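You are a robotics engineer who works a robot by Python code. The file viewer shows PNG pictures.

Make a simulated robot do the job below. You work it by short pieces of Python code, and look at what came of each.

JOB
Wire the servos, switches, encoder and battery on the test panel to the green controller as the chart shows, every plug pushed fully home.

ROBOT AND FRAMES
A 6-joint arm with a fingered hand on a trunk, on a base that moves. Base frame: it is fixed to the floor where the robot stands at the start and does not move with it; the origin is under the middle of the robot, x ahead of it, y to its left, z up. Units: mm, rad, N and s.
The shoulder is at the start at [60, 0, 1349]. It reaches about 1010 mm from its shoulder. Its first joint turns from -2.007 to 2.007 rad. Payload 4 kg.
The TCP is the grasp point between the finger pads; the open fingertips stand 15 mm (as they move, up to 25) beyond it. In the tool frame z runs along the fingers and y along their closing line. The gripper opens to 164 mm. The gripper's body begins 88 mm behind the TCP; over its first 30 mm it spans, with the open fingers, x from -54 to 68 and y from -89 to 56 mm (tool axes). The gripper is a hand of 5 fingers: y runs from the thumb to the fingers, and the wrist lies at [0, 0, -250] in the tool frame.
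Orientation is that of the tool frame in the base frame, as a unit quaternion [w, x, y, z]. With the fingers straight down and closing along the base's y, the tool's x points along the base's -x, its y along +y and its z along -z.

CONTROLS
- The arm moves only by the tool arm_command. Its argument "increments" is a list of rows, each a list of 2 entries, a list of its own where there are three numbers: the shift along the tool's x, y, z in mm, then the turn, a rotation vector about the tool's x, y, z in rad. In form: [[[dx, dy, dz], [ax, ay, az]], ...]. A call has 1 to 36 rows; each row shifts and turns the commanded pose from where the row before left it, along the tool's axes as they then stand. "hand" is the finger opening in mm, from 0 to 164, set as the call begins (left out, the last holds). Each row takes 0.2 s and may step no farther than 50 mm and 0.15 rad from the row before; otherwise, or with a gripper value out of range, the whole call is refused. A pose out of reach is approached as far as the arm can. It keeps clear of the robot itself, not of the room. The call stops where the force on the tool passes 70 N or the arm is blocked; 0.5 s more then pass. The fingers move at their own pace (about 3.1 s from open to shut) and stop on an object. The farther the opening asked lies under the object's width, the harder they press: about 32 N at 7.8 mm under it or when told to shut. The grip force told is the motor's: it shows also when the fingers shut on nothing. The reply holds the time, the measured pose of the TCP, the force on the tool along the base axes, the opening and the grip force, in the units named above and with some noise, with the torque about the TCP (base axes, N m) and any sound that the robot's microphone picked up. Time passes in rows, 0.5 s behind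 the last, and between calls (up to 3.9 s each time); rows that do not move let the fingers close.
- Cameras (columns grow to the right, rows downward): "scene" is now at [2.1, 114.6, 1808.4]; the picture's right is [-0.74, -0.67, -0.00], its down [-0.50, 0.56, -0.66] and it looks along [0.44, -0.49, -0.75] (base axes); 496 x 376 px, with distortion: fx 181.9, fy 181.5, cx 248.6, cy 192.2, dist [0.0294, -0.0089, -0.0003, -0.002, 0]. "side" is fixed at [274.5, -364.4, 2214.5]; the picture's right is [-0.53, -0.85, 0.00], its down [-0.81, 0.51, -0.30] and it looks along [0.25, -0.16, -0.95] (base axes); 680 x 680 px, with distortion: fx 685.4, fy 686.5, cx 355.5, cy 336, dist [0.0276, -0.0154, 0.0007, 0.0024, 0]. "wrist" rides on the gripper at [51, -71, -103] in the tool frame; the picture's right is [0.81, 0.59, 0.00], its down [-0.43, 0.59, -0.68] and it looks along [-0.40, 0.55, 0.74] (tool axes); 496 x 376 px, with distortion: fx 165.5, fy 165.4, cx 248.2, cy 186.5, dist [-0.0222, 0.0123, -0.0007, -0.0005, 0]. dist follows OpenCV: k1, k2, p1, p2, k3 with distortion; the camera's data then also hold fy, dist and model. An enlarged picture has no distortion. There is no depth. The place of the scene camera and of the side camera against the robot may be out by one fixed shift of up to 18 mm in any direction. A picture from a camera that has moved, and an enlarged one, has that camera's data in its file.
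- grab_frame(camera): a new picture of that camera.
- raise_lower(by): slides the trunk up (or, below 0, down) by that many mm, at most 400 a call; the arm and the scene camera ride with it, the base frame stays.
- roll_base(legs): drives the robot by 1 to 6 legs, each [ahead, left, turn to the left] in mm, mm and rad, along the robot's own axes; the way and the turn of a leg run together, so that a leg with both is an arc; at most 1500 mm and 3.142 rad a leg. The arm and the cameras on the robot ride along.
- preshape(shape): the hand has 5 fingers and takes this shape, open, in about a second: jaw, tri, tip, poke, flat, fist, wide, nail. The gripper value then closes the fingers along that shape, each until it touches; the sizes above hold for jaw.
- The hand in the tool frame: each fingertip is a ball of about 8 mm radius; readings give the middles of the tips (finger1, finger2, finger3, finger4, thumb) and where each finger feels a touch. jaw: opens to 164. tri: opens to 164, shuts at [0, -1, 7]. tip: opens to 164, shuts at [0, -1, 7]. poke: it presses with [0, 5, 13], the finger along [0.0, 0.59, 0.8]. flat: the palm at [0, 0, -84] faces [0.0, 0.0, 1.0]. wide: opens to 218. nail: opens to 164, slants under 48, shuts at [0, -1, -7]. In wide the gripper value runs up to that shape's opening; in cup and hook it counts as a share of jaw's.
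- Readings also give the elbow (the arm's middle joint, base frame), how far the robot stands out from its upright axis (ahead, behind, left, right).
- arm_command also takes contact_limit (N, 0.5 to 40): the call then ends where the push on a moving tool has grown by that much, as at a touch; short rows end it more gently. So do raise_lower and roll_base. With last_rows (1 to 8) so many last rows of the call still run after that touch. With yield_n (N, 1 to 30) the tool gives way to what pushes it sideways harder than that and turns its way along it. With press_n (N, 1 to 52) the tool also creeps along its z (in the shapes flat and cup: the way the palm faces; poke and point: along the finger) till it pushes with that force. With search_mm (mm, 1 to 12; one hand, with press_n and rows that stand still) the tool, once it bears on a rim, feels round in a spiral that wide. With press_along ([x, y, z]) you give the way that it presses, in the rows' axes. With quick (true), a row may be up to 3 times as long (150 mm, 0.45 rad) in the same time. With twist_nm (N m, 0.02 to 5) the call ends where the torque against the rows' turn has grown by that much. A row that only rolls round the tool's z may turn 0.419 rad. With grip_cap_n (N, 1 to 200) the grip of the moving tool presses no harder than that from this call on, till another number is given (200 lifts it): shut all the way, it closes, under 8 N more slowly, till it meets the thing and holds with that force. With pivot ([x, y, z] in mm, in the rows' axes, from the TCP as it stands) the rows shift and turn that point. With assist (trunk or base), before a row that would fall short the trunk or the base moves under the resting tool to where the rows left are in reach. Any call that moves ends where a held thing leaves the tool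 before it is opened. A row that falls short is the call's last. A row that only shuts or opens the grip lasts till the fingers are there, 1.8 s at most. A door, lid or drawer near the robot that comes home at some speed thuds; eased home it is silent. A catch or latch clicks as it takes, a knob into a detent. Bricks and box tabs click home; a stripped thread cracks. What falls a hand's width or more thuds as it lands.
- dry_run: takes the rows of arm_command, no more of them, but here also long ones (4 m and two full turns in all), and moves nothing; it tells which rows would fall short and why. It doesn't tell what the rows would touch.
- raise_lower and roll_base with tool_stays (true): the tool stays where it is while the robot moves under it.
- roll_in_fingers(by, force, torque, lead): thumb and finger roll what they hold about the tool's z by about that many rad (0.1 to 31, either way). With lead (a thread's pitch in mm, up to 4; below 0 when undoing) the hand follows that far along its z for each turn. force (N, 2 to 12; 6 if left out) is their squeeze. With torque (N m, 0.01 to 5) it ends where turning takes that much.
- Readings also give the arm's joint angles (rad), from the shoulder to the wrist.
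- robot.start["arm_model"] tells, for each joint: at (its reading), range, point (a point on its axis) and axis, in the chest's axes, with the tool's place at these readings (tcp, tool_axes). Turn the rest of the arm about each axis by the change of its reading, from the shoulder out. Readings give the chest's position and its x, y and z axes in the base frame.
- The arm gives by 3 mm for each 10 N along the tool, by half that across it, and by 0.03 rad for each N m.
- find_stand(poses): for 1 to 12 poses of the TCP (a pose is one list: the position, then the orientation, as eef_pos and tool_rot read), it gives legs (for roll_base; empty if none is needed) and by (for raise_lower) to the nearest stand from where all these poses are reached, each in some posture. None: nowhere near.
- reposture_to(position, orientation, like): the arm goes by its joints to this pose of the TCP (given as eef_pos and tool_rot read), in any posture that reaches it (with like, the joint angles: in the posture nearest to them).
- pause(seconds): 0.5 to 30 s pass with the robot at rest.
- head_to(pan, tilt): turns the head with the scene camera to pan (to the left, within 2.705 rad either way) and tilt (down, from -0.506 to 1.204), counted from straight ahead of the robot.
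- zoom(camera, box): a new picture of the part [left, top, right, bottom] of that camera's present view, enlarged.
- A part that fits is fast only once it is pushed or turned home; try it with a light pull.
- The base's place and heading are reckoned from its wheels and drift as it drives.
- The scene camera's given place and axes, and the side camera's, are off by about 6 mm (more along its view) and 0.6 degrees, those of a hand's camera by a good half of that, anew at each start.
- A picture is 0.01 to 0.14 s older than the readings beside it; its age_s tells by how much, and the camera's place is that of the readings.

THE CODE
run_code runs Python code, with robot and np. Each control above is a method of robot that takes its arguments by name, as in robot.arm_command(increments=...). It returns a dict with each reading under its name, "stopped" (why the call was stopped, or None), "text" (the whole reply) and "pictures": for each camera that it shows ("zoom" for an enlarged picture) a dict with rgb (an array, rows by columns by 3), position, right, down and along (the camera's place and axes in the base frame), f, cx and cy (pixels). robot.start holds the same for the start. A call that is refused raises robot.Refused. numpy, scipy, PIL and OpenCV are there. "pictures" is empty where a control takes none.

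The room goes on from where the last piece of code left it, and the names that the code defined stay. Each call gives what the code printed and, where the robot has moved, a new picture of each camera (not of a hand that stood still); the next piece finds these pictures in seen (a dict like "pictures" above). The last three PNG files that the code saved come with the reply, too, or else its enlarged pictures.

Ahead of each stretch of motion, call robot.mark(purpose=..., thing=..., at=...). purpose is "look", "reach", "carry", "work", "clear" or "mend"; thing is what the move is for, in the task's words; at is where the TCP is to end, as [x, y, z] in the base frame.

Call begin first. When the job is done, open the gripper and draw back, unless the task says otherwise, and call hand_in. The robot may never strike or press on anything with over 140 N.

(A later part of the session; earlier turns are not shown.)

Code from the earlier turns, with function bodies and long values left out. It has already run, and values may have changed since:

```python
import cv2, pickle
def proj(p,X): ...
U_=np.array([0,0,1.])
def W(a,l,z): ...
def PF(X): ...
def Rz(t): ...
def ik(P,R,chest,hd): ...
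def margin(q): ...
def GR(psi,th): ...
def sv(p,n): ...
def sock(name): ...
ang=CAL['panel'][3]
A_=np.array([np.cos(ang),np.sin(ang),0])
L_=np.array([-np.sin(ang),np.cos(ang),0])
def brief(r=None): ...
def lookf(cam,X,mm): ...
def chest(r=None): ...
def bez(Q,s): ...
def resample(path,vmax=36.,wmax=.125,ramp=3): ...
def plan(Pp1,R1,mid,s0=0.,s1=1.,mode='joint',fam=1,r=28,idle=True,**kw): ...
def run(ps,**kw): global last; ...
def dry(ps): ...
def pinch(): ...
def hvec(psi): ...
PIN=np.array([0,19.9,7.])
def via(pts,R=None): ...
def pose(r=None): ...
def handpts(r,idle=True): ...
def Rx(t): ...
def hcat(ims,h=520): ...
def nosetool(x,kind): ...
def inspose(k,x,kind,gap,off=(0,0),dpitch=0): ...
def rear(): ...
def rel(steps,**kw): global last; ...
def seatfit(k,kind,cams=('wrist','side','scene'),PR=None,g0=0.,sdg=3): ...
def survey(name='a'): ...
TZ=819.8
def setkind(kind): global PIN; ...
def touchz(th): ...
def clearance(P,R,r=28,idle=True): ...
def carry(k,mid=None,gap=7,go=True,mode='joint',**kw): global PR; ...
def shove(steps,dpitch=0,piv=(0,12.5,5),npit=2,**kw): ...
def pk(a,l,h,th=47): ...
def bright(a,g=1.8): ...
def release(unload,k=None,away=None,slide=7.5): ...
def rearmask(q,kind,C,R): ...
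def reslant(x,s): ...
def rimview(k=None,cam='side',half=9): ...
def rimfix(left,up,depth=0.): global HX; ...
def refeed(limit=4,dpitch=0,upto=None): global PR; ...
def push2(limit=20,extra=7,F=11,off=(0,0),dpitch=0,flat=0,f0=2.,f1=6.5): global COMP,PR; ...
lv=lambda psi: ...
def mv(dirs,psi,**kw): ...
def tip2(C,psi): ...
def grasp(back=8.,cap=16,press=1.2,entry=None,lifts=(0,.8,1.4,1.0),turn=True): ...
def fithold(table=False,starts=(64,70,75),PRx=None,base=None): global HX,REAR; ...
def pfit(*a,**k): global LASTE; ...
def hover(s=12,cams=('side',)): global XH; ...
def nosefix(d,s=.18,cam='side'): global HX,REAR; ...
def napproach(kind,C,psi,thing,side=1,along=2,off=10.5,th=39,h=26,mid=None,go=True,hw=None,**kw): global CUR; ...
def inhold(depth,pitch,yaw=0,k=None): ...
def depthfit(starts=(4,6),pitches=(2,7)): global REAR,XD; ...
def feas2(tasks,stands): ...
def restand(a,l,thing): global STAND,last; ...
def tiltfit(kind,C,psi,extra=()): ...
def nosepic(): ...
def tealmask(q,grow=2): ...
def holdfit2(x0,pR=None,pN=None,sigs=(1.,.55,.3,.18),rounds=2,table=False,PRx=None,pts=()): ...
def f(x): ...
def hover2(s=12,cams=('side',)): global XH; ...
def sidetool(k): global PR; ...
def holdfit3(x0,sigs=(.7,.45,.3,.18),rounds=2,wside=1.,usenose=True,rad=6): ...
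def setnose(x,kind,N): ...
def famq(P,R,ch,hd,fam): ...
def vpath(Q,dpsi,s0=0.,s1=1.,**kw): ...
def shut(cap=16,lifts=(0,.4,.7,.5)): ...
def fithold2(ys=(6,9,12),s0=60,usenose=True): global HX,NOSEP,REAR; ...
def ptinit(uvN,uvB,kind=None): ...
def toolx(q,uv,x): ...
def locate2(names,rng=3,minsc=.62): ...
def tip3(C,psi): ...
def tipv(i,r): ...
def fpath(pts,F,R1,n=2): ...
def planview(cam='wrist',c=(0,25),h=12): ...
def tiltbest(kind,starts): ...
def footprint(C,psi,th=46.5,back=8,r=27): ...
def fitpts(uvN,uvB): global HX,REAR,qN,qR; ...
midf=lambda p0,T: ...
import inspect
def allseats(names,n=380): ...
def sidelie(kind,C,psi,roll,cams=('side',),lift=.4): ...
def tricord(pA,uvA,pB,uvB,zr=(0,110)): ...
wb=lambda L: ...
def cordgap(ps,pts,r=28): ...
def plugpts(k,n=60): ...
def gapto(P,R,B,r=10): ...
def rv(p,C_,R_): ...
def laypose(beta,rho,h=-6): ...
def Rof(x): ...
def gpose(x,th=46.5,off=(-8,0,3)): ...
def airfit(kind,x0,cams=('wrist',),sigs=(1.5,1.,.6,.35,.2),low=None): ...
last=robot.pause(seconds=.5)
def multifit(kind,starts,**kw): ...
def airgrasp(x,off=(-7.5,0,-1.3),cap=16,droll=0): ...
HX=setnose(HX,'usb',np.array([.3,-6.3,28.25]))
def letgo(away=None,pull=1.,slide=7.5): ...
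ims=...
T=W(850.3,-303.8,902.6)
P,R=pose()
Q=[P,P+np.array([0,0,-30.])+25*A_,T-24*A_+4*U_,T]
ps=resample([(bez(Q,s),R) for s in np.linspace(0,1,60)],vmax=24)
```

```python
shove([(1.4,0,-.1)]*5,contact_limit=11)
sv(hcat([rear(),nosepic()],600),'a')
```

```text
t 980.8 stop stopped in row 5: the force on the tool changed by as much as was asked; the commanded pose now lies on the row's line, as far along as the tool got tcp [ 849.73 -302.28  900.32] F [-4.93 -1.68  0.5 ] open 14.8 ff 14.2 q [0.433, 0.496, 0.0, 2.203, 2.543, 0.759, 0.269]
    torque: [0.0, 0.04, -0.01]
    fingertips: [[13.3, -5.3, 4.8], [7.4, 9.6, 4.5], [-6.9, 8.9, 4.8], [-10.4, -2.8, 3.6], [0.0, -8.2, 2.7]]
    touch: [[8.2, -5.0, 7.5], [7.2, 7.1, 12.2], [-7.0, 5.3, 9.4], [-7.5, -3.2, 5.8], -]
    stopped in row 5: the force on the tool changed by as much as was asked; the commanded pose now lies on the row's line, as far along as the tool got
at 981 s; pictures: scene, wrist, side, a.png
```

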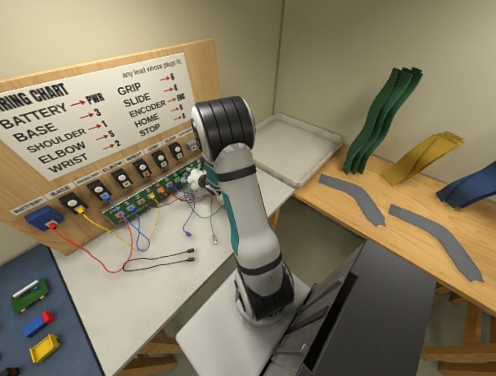

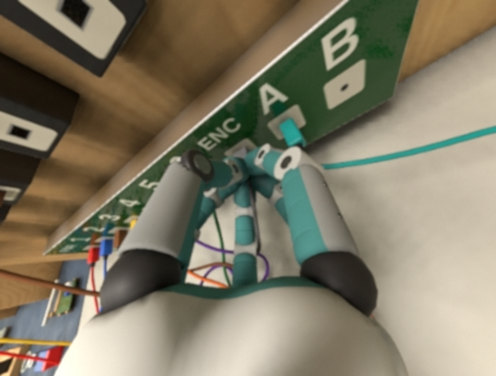

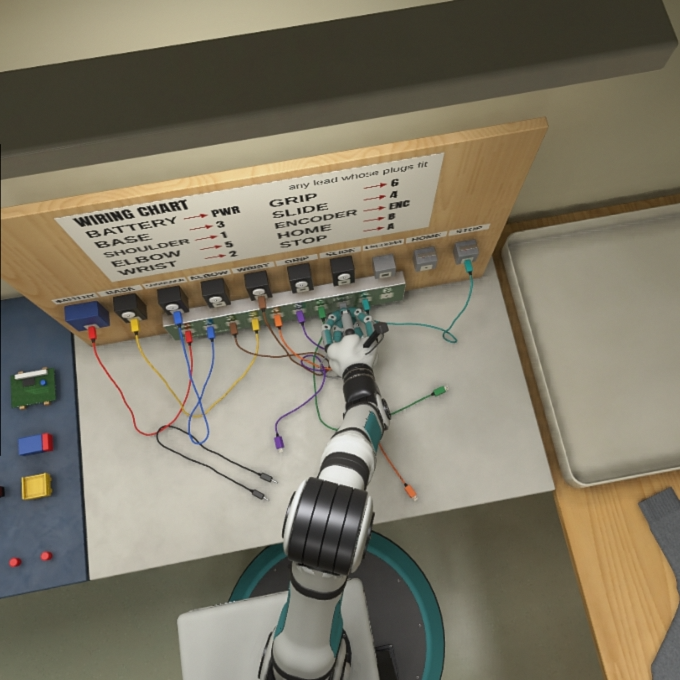

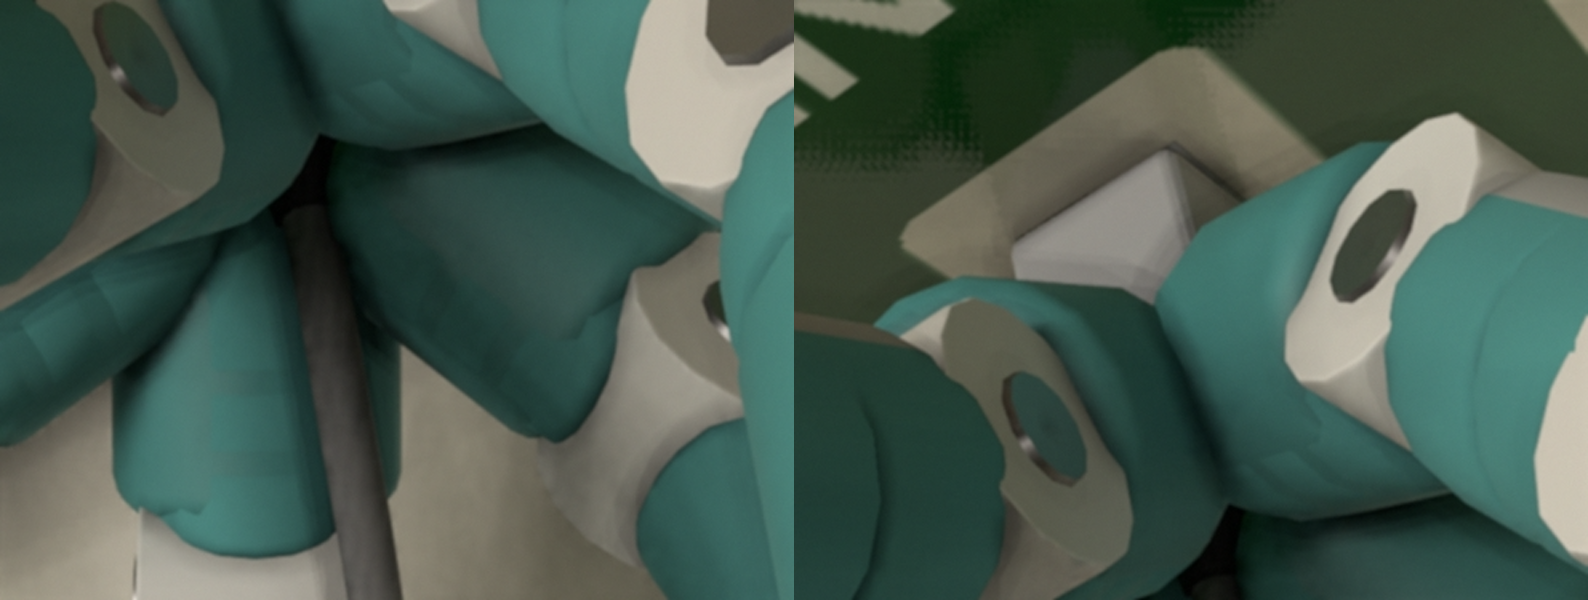

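```python
robot.mark(purpose='clear',thing='grey encoder lead',at=(pose()[0]-85*A_+80*U_).tolist())
rel([(-1,0,0),(-1,0,0),(-1.5,0,0),(-3,0,0),(-5,0,0),(-8,0,3),(-14,0,12),(-18,0,20),(-18,0,22),(-12,0,16),(-5,0,7)],hand=38,grip_cap_n=16)
sv(allseats(['ENC','5','6','A','4']),'a')
FD=survey('b')
```

```text
t 985.2 stop None tcp [ 763.55 -302.33  981.29] F [-0.69 -0.16  0.2 ] open 37.6 ff 0.1 q [0.543, 0.138, 0.0, 2.445, 2.318, 0.714, 0.447]
    torque: [-0.03, 0.03, -0.01]
    fingertips: [[26.4, -8.1, 7.2], [15.9, 22.1, 7.0], [-15.8, 22.3, 7.1], [-26.2, -7.7, 7.2], [0.2, -27.0, 7.7]]
ENC gap to plate 0.89 yaw, pitch [-2.51 -4.28] [0.39 0.24] [(6205, 0.107)]
5 gap to plate 0.53 yaw, pitch [4.39 2.99] [-0.19  0.16] [(5490, 0.175)]
6 gap to plate -0.06 yaw, pitch [-0.39  0.91] [0.19 0.13] [(5450, 0.159)]
A gap to plate 0.16 yaw, pitch [1.07 1.1 ] [0.02 0.21] [(4715, 0.228)]
4 gap to plate 0.38 yaw, pitch [1.57 4.71] [0.12 0.06] [(5497, 0.222)]
0 red [894.  32.] 3
1 blk [ 876. -129.] 112
2 blk [ 876. -152.] -145
3 blk [571. -90.] -123
4 blk [542. -69.] -124
5 blk [ 519. -364.] -155
6 yel [ 894. -113.] 3
7 teal [ 895. -356.] 1
8 blue [939.  50.] 4
9 blue [894. -16.] 0
10 brown [ 940. -134.] 8
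11 grey [ 693. -345.] -36
12 green [ 895. -258.] 0
13 green [ 679. -470.] -76
14 purp [ 894. -211.] 5
15 purp [ 635. -126.] -177
at 985 s; pictures: scene, wrist, side, a.png, b.png
```

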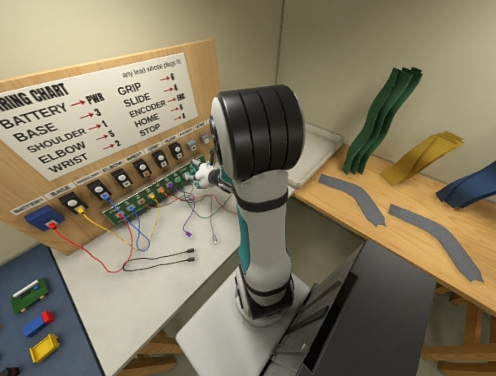

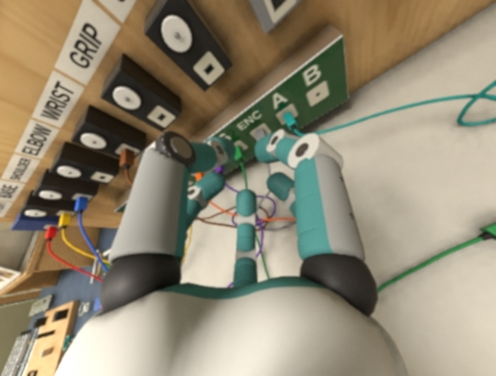

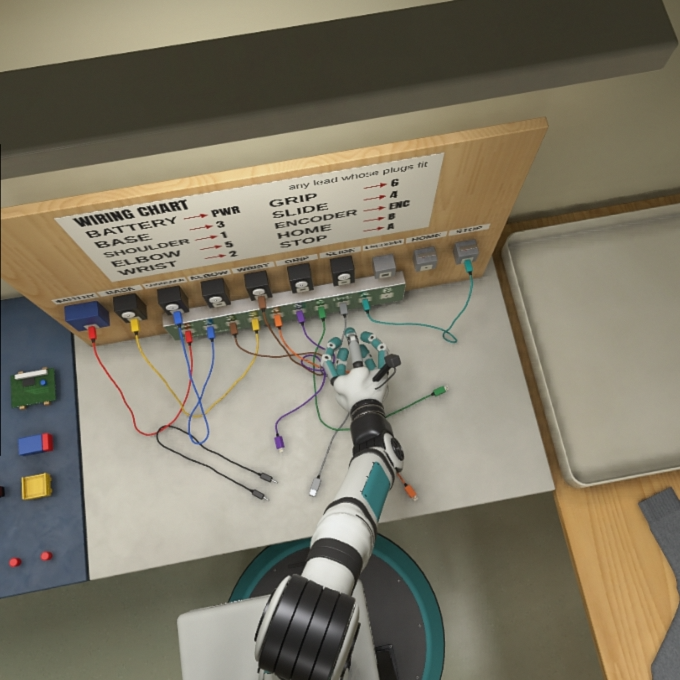

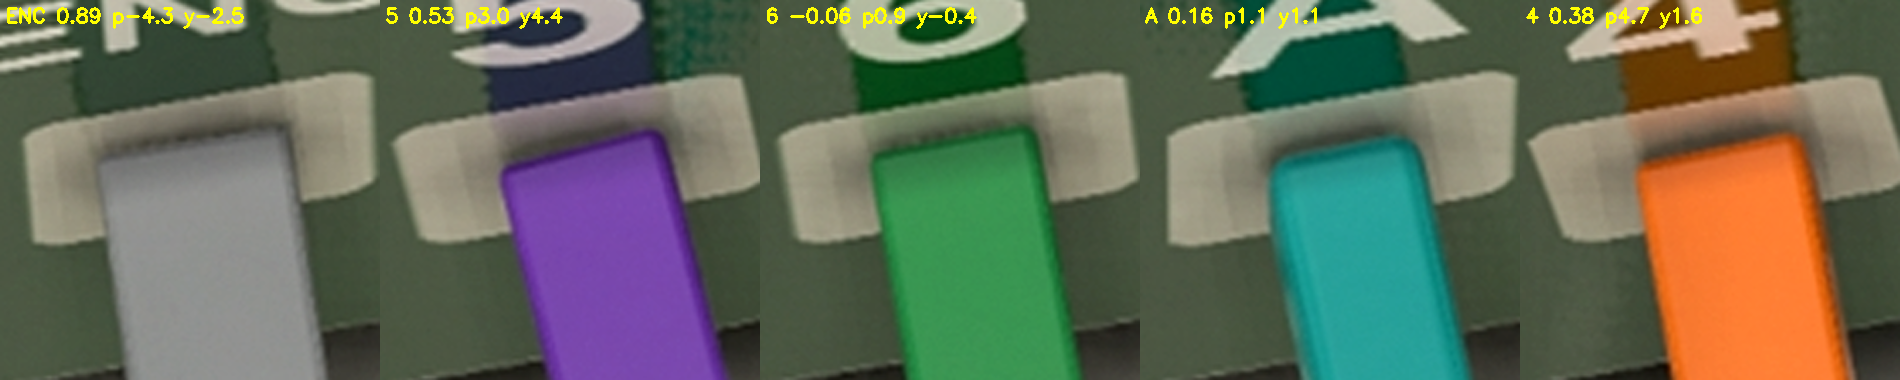

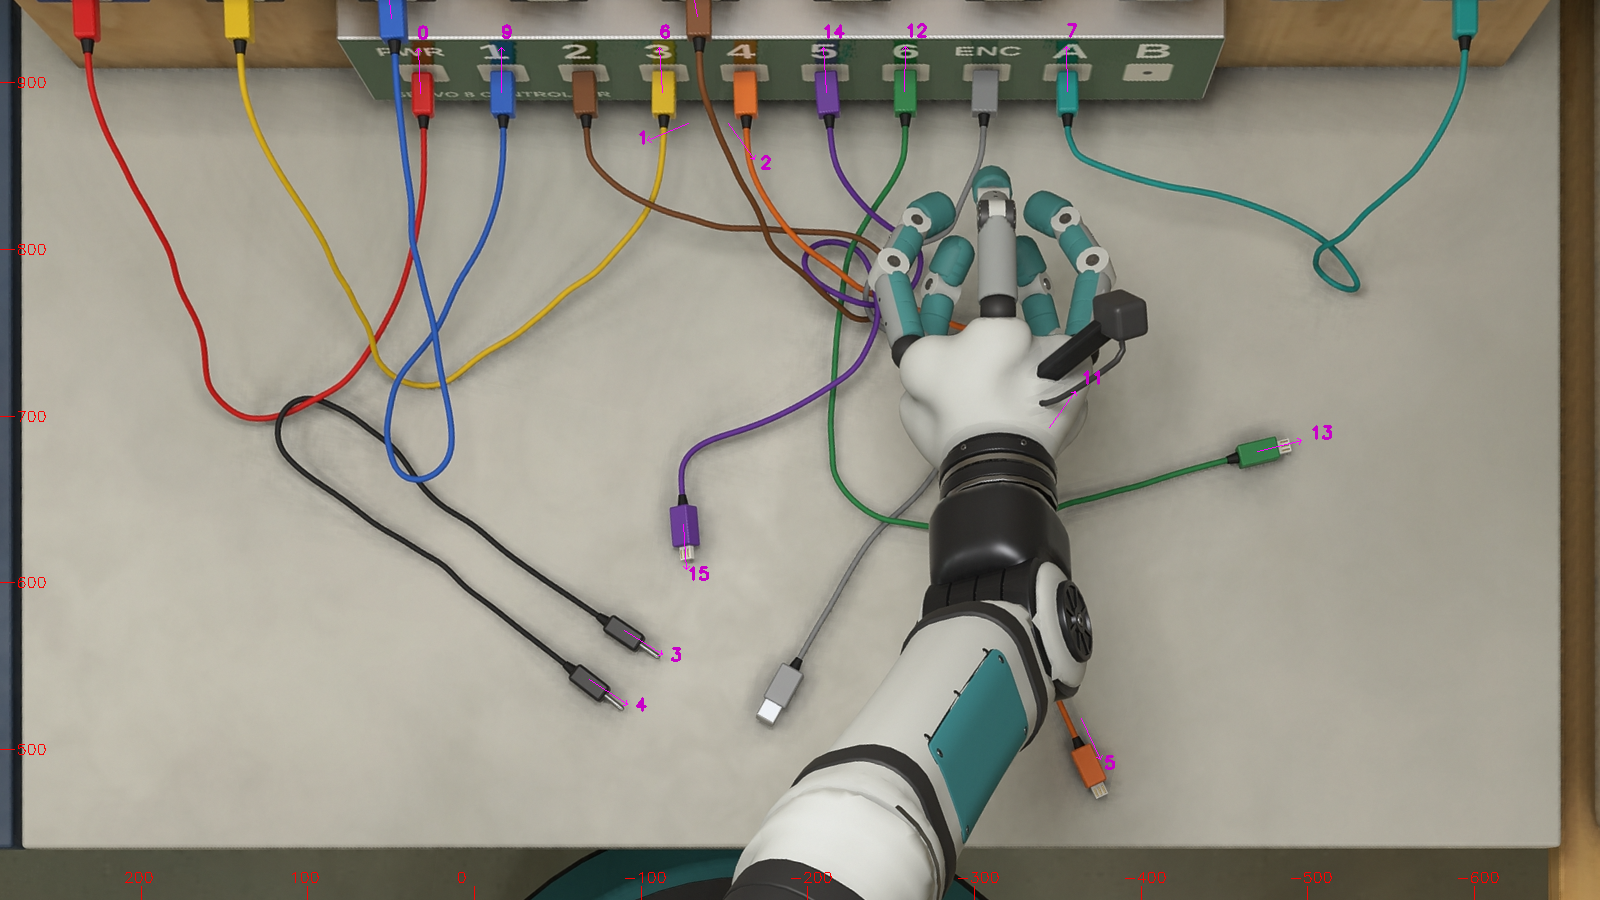

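```python
X1,i1=sidelie('servo',W(635,-126,TZ+7),ang+np.radians(-177),np.radians(20),lift=1.)
P,R=pose();Wc=P-250*R[:,2];p=lookf('side',Wc,80);im=p['rgb'].copy();u,v=proj(p,Wc);sc=p['f']/((Wc-p['position'])@p['along'])
for r_ in (30,40,50,60): cv2.circle(im,(int(u),int(v)),int(r_*sc),(255,0,255),1)
p2=lookf('side',W(185,-125,0)*0+Wc,200)
sv(hcat(i1+[im],650),'a')
for z in (1200,1260,1320):
    for h in (183,192):
        P1,R1=pk(635,-126,h,46.5);print(z,h,[(round(margin(q),2),q.round(2)) for q in ik(P1,R1,W(189,-131,z),ang)][0],PF(P1-250*R1[:,2])-[0,0,TZ])
```

```text
plug [ 633.8  -125.85  827.27] head, nose down, roll [-175.66    1.44   30.37] [(6779, 0.135)] [0.03 0.01 0.1 ] [0.05 0.33 0.43]
1200 183 (0.06, array([-0.02,  1.04,  0.  ,  1.56, -0.02,  1.36, -0.01])) [ 815.41 -116.55  200.41]
1200 192 (0.07, array([-0.07,  1.03,  0.  ,  1.57, -0.1 ,  1.35, -0.07])) [811.71 -88.44 200.41]
1260 183 (0.11, array([-0.02,  1.18,  0.  ,  1.47, -0.02,  1.3 , -0.01])) [ 815.41 -116.55  200.41]
1260 192 (0.12, array([-0.07,  1.18,  0.  ,  1.48, -0.1 ,  1.29, -0.07])) [811.71 -88.44 200.41]
1320 183 (0.14, array([-0.02,  1.33,  0.  ,  1.35, -0.02,  1.27, -0.01])) [ 815.41 -116.55  200.41]
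1320 192 (0.15, array([-0.07,  1.33,  0.  ,  1.36, -0.1 ,  1.26, -0.06])) [811.71 -88.44 200.41]
at 985 s; pictures: a.png
```

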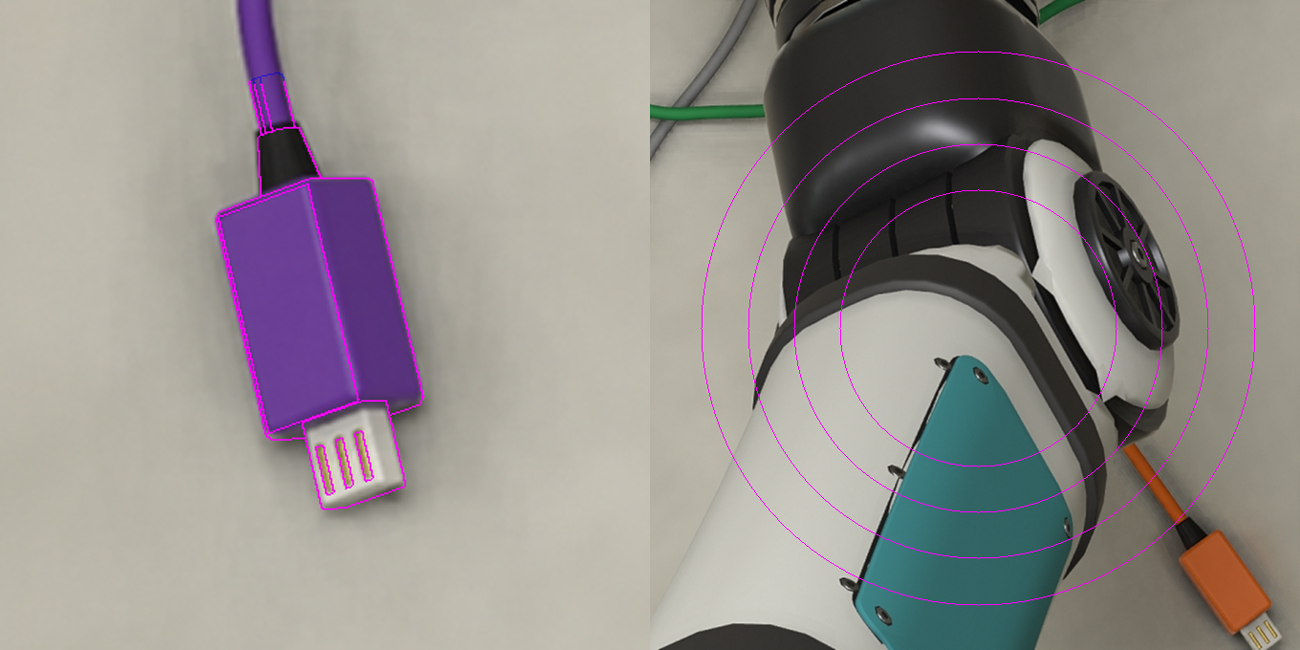

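```python
src=inspect.getsource(handpts).replace("[0,0,-170,45],[0,0,-210,45],[0,0,-250,62]","[0,0,-170,40],[0,0,-210,42],[0,0,-250,47]");_hs=src;exec(src,globals())
setkind('servo');C=X1[:3].copy();psi=X1[3];th=np.radians(46.5)
R1=Rz(psi+np.radians(4))@Rx(np.radians(6))@GR(0,th);G=C-8*hvec(psi);G[2]=touchz(th)+1.6;T=G+12*U_
CUR=dict(kind='servo',C=C.copy(),psi=psi,th=th,R=R1,thing='purple servo lead, first plug',dpsi=0)
robot.mark(purpose='reach',thing=CUR['thing'],at=(G-R1@PIN).tolist())
last=robot.raise_lower(by=140);brief()
p0=pinch()
ps=plan(T,R1,[W(690,-260,TZ+270),W(600,-130,TZ+190),T+55*U_+6*hvec(psi)],fam='+',s1=.72,idle=False,r=28)
print(np.array([PF(P-250*R[:,2])-[0,0,TZ] for P,R in ps[::2]]).round(0).tolist());dry(ps)
```

```text
t 987.5 stop None tcp [ 762.7  -302.45 1120.37] F [0.06 0.13 1.4 ] open 37.6 ff 0.0 q [0.543, 0.141, 0.0, 2.445, 2.32, 0.717, 0.443]
    torque: [-0.01, 0.0, 0.0]
    fingertips: [[26.4, -8.1, 7.2], [15.9, 22.1, 7.0], [-15.8, 22.3, 7.1], [-26.2, -7.7, 7.2], [0.2, -27.0, 7.7]]
plan: 32 rows, margin -0.03 (end 0.05), max dq 0.05, table 10.6 (mid 35.6), panel 24.4, pitch -12..16, q end [-0.09  1.    0.    1.59 -0.12  1.36  0.06]
[[531.0, -306.0, 402.0], [514.0, -313.0, 400.0], [503.0, -326.0, 398.0], [506.0, -341.0, 395.0], [520.0, -355.0, 393.0], [545.0, -364.0, 392.0], [577.0, -367.0, 390.0], [613.0, -360.0, 389.0], [652.0, -344.0, 386.0], [691.0, -317.0, 382.0], [726.0, -281.0, 374.0], [757.0, -237.0, 361.0], [780.0, -185.0, 342.0], [796.0, -129.0, 316.0], [802.0, -85.0, 270.0], [809.0, -81.0, 221.0]]
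would fall short: row 28 (row 28: joint 5 at its end (1 is at the shoulder); short by 4.0 mm and 0.07 rad; another posture of the arm reaches the last pose; with assist the robot looks for a place from which the rows are in reach)
at 987 s; pictures: scene, wrist, side
```

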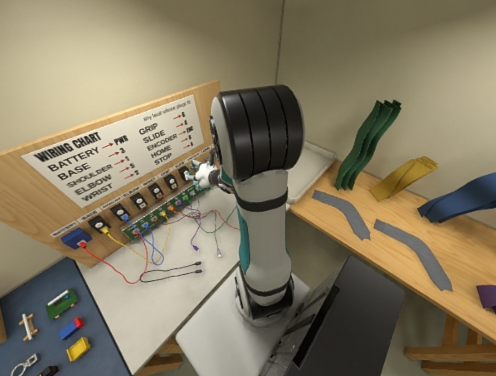

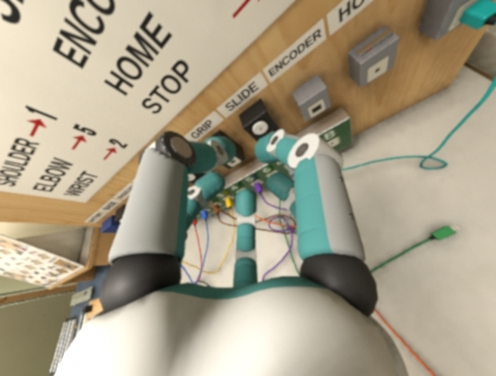

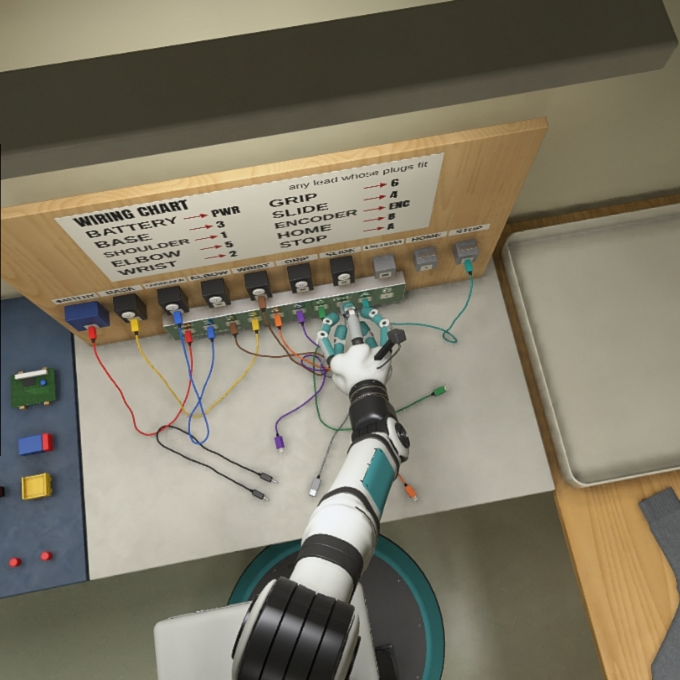

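```python
ps=plan(T,R1,[W(690,-260,TZ+240),W(605,-130,TZ+120),T+42*U_+4*hvec(psi)],fam='+',s1=.9,idle=False,r=28)
print(np.array([PF(P-250*R[:,2])-[0,0,TZ] for P,R in ps[::3]]).round(0).tolist(),np.array([PF(P+R@PIN)-[0,0,TZ] for P,R in ps[::3]]).round(0).tolist())
if dry(ps):
    run(ps,hand=39)
    X1,ims=airfit('servo',X1,low=.3)
    sv(hcat(ims+[lookf('wrist',C,70)],600),'a')
```

```text
plan: 30 rows, margin 0.04 (end 0.05), max dq 0.04, table 10.6 (mid 28.3), panel 24.4, pitch -8..16, q end [-0.09  1.    0.    1.59 -0.12  1.36  0.06]
[[530.0, -305.0, 401.0], [504.0, -315.0, 384.0], [508.0, -334.0, 362.0], [540.0, -351.0, 341.0], [590.0, -355.0, 325.0], [649.0, -338.0, 312.0], [707.0, -298.0, 301.0], [757.0, -239.0, 288.0], [791.0, -165.0, 267.0], [807.0, -87.0, 235.0]] [[756.0, -299.0, 277.0], [715.0, -264.0, 243.0], [682.0, -227.0, 205.0], [662.0, -198.0, 174.0], [649.0, -177.0, 147.0], [641.0, -161.0, 125.0], [637.0, -148.0, 104.0], [635.0, -138.0, 84.0], [636.0, -131.0, 64.0], [639.0, -126.0, 43.0]]
every row is in reach
t 993.8 stop None tcp [ 633.66 -123.82  861.91] F [-0.04  0.09 -0.6 ] open 37.8 ff 0.0 q [-0.091, 1.002, 0.0, 1.588, -0.117, 1.361, 0.066]
    torque: [0.01, 0.0, 0.01]
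    fingertips: [[27.4, -8.7, 7.0], [15.9, 22.1, 7.0], [-15.8, 22.3, 7.1], [-26.7, -8.7, 6.8], [0.2, -27.0, 7.7]]
plug [ 633.56 -125.73    8.78] head, nose down, roll [-175.18    0.68   31.53] [(5333, 0.11)] [0.04 0.05 0.1 ] [0.18 0.34 0.41]
f2 [-9.72 -8.01 17.55] f3 [-11.66  20.5    3.82] pinch [-9.19  7.09 12.14]
at 994 s; pictures: scene, wrist, side, a.png
```

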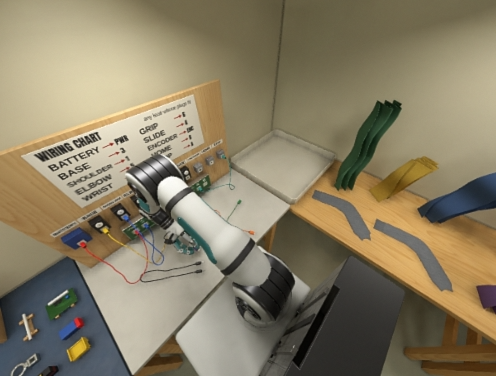

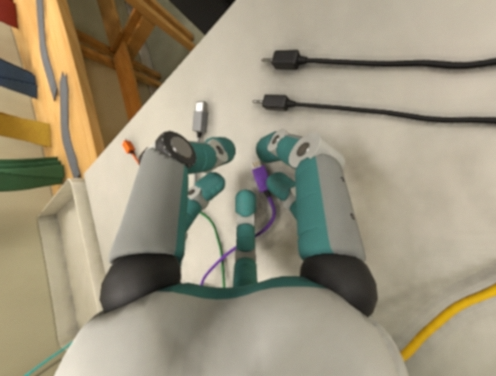

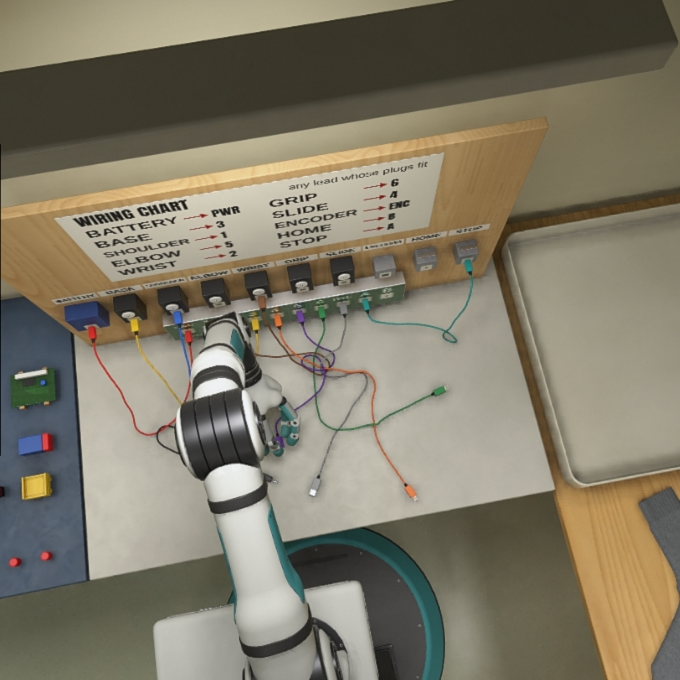

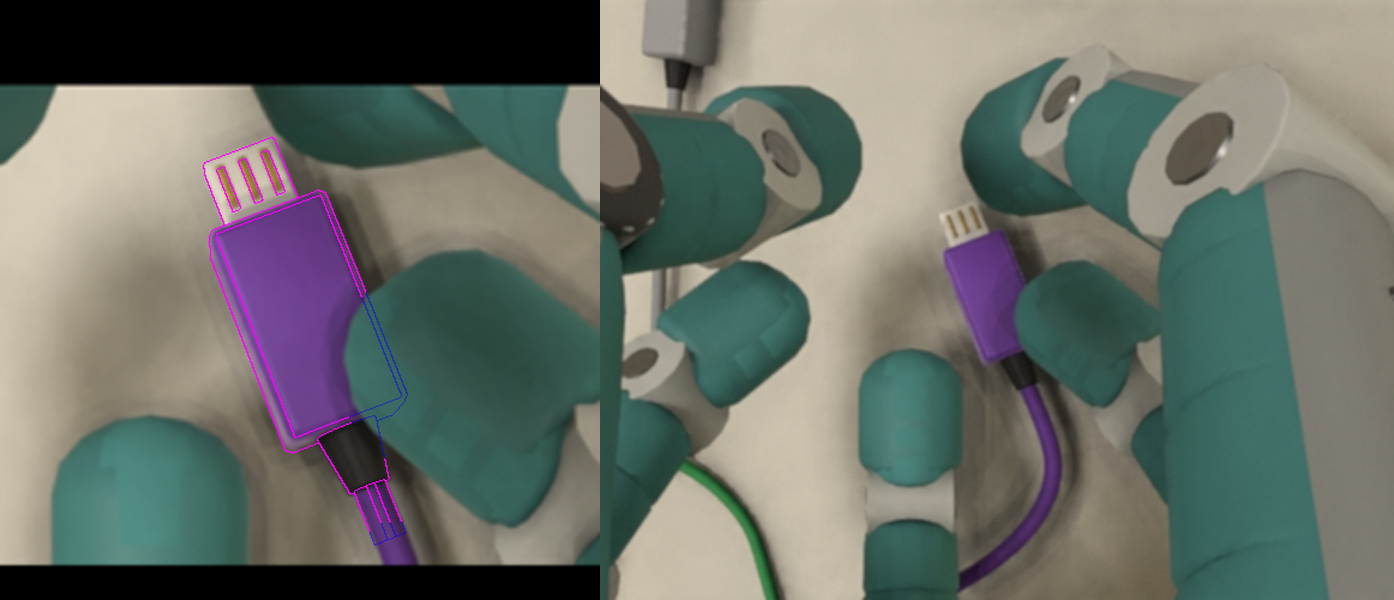

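```python
C=X1[:3].copy();psi=X1[3];G=C-7.6*hvec(psi)+.3*lv(psi);G[2]=touchz(th)+.9;h=pinch()[2]-G[2]
run(via([(G+h*.62*U_,6),(G+h*.22*U_,6),(G,4)]));shut(16,(0,.3,.5,.4))
sv(hcat([rear(),nosepic()],600),'a')
```

```text
t 994.7 stop None tcp [ 633.97 -124.46  851.18] F [-0.21 -0.29  1.6 ] open 37.7 ff 0.1 q [-0.091, 1.028, 0.0, 1.574, -0.117, 1.347, 0.066]
    torque: [0.0, -0.07, -0.06]
    fingertips: [[27.4, -8.7, 7.0], [16.0, 21.0, 5.7], [-15.8, 22.3, 7.1], [-26.2, -8.4, 6.9], [0.2, -27.0, 7.7]]
    touch: [-, [26.1, 40.1, -1.9], -, -, -]
t 1001.4 stop None tcp [ 633.27 -125.6   851.48] F [-0.37  0.39 -0.6 ] open 13.3 ff 15.6 q [-0.089, 1.026, 0.0, 1.58, -0.119, 1.347, 0.068]
    torque: [0.01, 0.02, 0.02]
    fingertips: [[7.8, -2.5, 3.0], [11.1, 8.1, 4.4], [-11.7, 7.7, 5.7], [-7.6, -2.0, 2.7], [0.5, -8.6, 3.6]]
    touch: [-, [7.8, 6.5, 5.2], [-8.0, 6.5, 6.1], -, -]
pinch height 12.507948008775998
at 1003 s; pictures: scene, wrist, side, a.png
```

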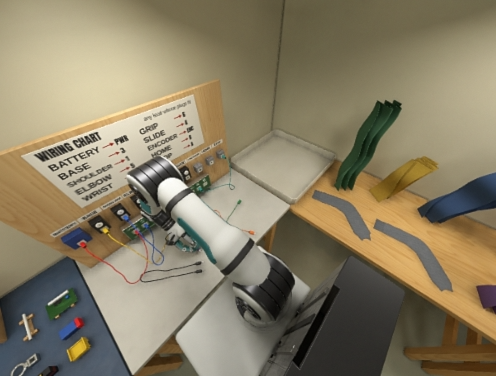

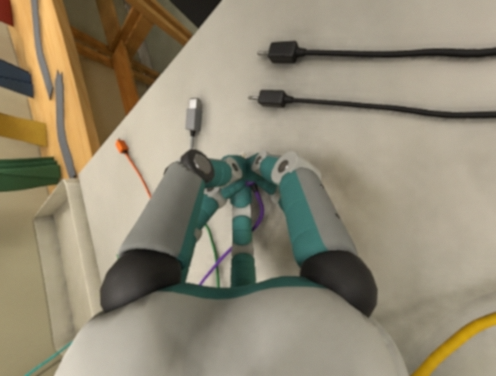

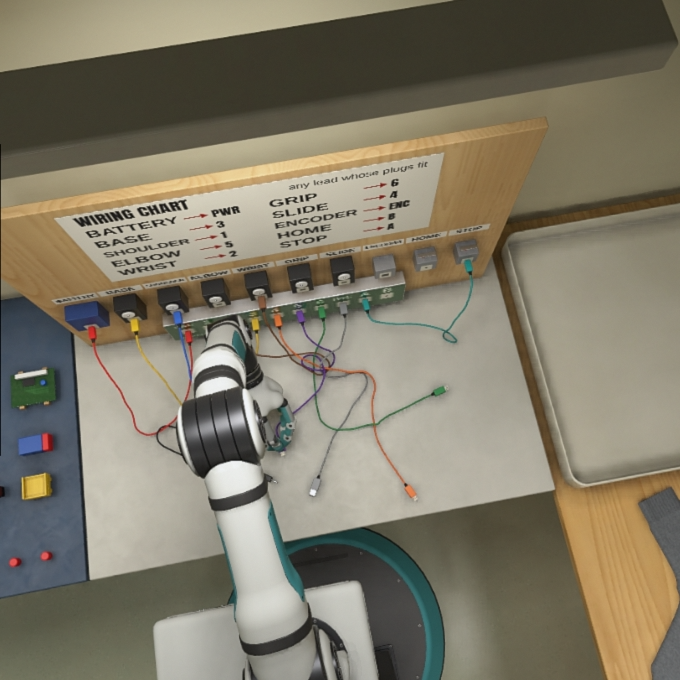

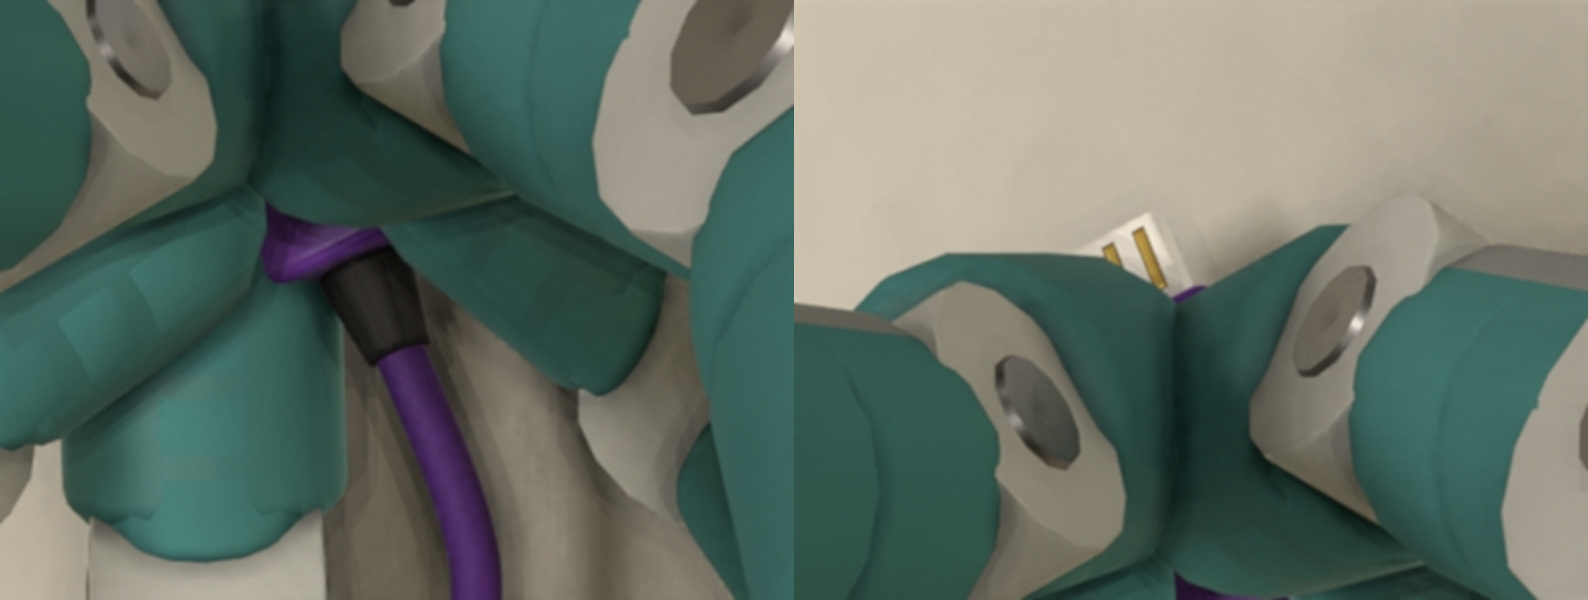

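```python
fitpts([1149-794,212],[400,355])
print(HX,nosetool(HX,'servo'))
for z in (1200,1120,1060,1020,980):
    o=[]
    for g,dp in ((9,0),(-2,4),(-8,12)):
        P,R=inspose('ELBOW',HX,'servo',g,dpitch=np.radians(dp));o.append([(round(margin(q),2),q[4:].round(1)) for q in ik(P,R,W(189,-131,z),ang) if q[5]<0])
    print(z,o)
```

```text
init [ 0.2   3.58 13.37] [ 0.   53.69 -0.01] [-0.  0.  0. -0.  0.  0. -0.]
hold [-0.5   4.43 15.33] roll,slant,yaw [ 2.71 52.45 -0.5 ] nose [-0.33 -7.76 31.19] priors [-1.15  1.14 -1.85] [(2753, 0.194), (1613, 0.098)] low 10.52 sd [0.06 0.08 0.13] [1.15 0.33 0.14]
[-0.5   4.43 15.33  0.    0.92 -0.01] [-0.33 -7.76 31.19]
1200 [[(0.02, array([ 0.3, -0.4,  3. ]))], [(-0.02, array([ 0.2, -0.5,  3. ]))], [(-0.06, array([ 0.2, -0.8,  3.1]))]]
1120 [[(0.26, array([ 0.5, -0.2,  2.7]))], [(0.12, array([ 0.4, -0.3,  2.9]))], [(0.0, array([ 0.2, -0.6,  3. ]))]]
1060 [[(0.37, array([ 1.2, -0.1,  2.1]))], [(0.35, array([ 0.6, -0.2,  2.6]))], [(0.09, array([ 0.3, -0.4,  2.9]))]]
1020 [[(0.33, array([ 2.1, -0.1,  1.2]))], [(0.35, array([ 1.1, -0.1,  2.1]))], [(0.2, array([ 0.4, -0.3,  2.8]))]]
980 [[(0.27, array([ 2.6, -0.2,  0.7]))], [(0.29, array([ 2. , -0.1,  1.2]))], [(0.31, array([ 0.6, -0.2,  2.6]))]]
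at 1006 s; pictures: a.png
```

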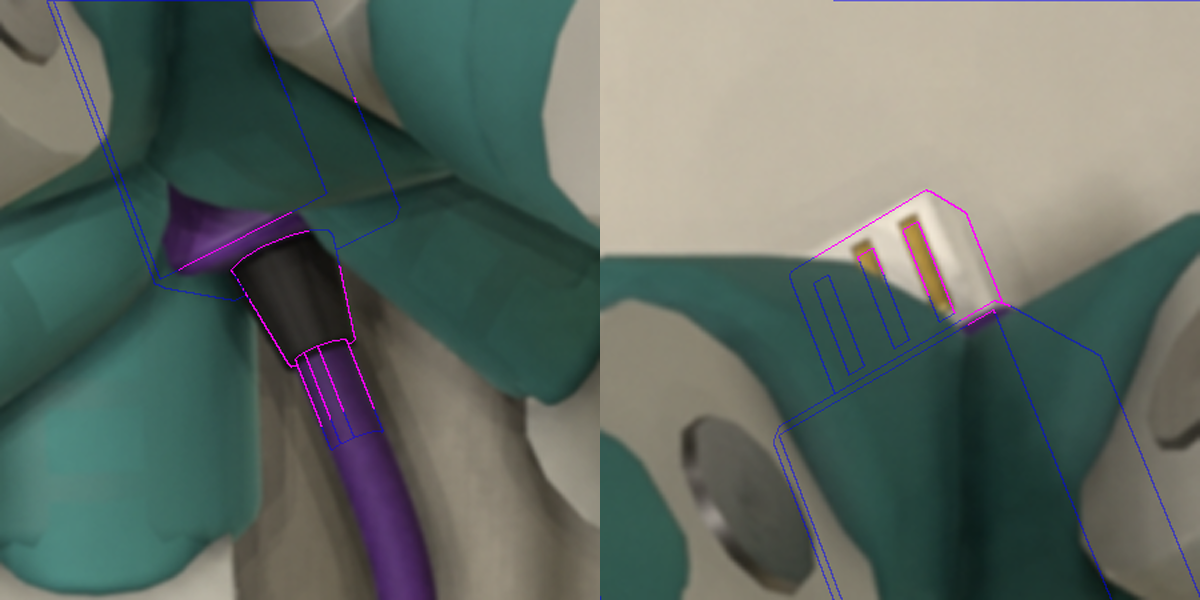

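```python
p0=pinch();Tm=W(700,-120,TZ+150);Rm=GR(ang+np.radians(62),np.radians(44))
for z in (1200,1120,1045): print(z,[(round(margin(q),2),q.round(2)) for q in ik(Tm-Rm@PIN,Rm,W(189,-131,z),ang) if q[5]>0])
ps=plan(Tm,Rm,[p0+55*U_-3*A_,W(650,-135,TZ+135)],fam='+',s0=.03,idle=False,r=14)
print(np.array([PF(P-250*R[:,2])-[0,0,TZ] for P,R in ps[::2]]).round(0).tolist());dry(ps)
```

```text
1200 [(0.31, array([0.35, 0.41, 0.  , 2.25, 1.23, 0.82, 0.68]))]
1120 [(0.32, array([0.35, 0.21, 0.  , 2.25, 1.07, 0.9 , 0.92]))]
1045 [(0.37, array([0.35, 0.06, 0.  , 2.2 , 0.95, 1.01, 1.13]))]
plan: 21 rows, margin 0.06 (end 0.31), max dq 0.02, table 4.7 (mid 22.4), panel 17.8, pitch -12..-3, q end [0.35 0.41 0.   2.26 1.23 0.82 0.67]
[[809.0, -82.0, 209.0], [804.0, -114.0, 233.0], [791.0, -158.0, 260.0], [771.0, -196.0, 281.0], [747.0, -229.0, 297.0], [720.0, -254.0, 309.0], [691.0, -272.0, 320.0], [664.0, -280.0, 329.0], [639.0, -280.0, 338.0], [624.0, -271.0, 346.0], [623.0, -265.0, 349.0]]
every row is in reach
at 1008 s; pictures: scene, wrist, side
```

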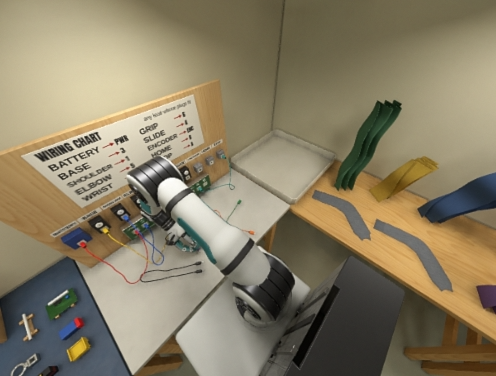

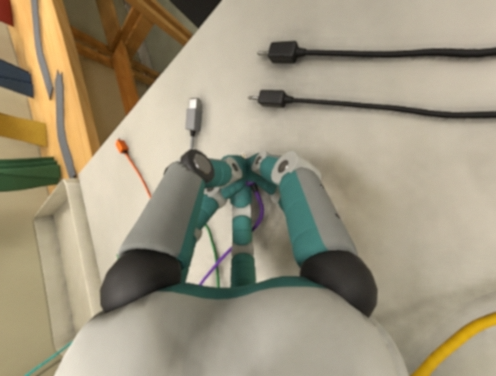

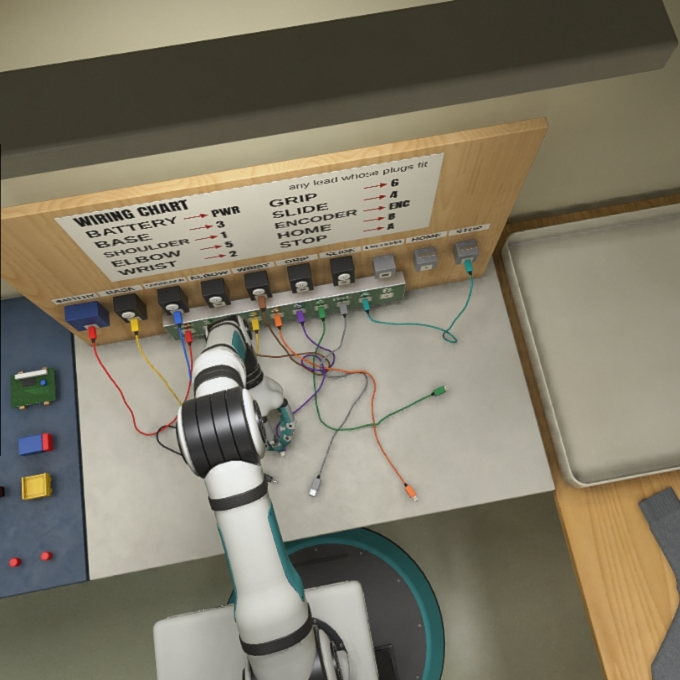

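```python
robot.mark(purpose='carry',thing=CUR['thing']+' to socket ELBOW',at=inspose('ELBOW',HX,'servo',-8)[0].tolist())
run(ps)
last=robot.raise_lower(by=-155,tool_stays=True);brief();print(PF(chest()[0]))
ps=carry('ELBOW',mid=lambda p0,T:[p0+W(15,15,30)-W(0,0,0),T-85*A_-3*L_+6*U_],gap=11,go=False,fam='-',s0=0,s1=.85,vmax=28)
print(np.array([PF(P+R@PIN)-[0,0,TZ] for P,R in ps]).round(0).tolist())
FD=survey('b')
```

```text
t 1013.3 stop None tcp [ 704.33 -112.96  988.1 ] F [ 0.93 -1.03  0.6 ] open 13.6 ff 16.5 q [0.344, 0.41, 0.0, 2.251, 1.225, 0.817, 0.675]
    torque: [-0.04, 0.04, -0.03]
    fingertips: [[7.0, -2.5, 2.7], [11.1, 8.1, 4.4], [-11.7, 7.7, 5.7], [-7.0, -1.8, 3.0], [0.5, -8.6, 3.6]]
    touch: [-, [7.7, 4.8, 5.6], [-8.0, 6.1, 6.8], -, -]
t 1016.6 stop None tcp [ 704.13 -113.33  988.74] F [ 0.34  0.24 -0.5 ] open 13.5 ff 15.5 q [0.344, 0.065, 0.0, 2.199, 0.949, 1.004, 1.119]
    torque: [-0.02, 0.01, -0.02]
    fingertips: [[7.0, -2.5, 2.7], [11.1, 8.1, 4.4], [-11.7, 7.7, 5.7], [-7.0, -1.6, 1.9], [0.5, -8.6, 3.6]]
    touch: [-, [8.0, 5.4, 4.6], [-7.9, 6.2, 6.5], -, -]
[ 189.85 -130.67 1049.  ]
plan: 13 rows, margin 0.15 (end 0.37), max dq 0.02, table 145.1 (mid 153.0), panel 15.4, pitch -7..2, q end [-0.15  0.05  0.    2.2   1.4  -0.11  1.83]
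every row is in reach
[[701.0, -121.0, 152.0], [704.0, -117.0, 158.0], [709.0, -113.0, 164.0], [716.0, -107.0, 170.0], [723.0, -102.0, 174.0], [732.0, -96.0, 178.0], [742.0, -91.0, 181.0], [754.0, -85.0, 183.0], [769.0, -80.0, 184.0], [790.0, -75.0, 185.0], [814.0, -71.0, 185.0], [829.0, -70.0, 184.0], [834.0, -70.0, 183.0]]
0 red [894.  32.] 4
1 blk [ 876. -128.] 116
2 blk [ 876. -152.] -140
3 blk [757. -84.] -104
4 blk [571. -90.] -122
5 blk [542. -69.] -124
6 teal [ 895. -356.] 0
7 blue [939.  50.] 5
8 blue [894. -16.] 2
9 brown [ 940. -134.] 10
10 grey [ 781. -180.] -123
11 green [ 895. -258.] -1
12 green [ 679. -470.] -77
13 purp [ 894. -212.] 5
14 org [ 490. -368.] -154
at 1026 s; pictures: scene, wrist, side, b.png
```

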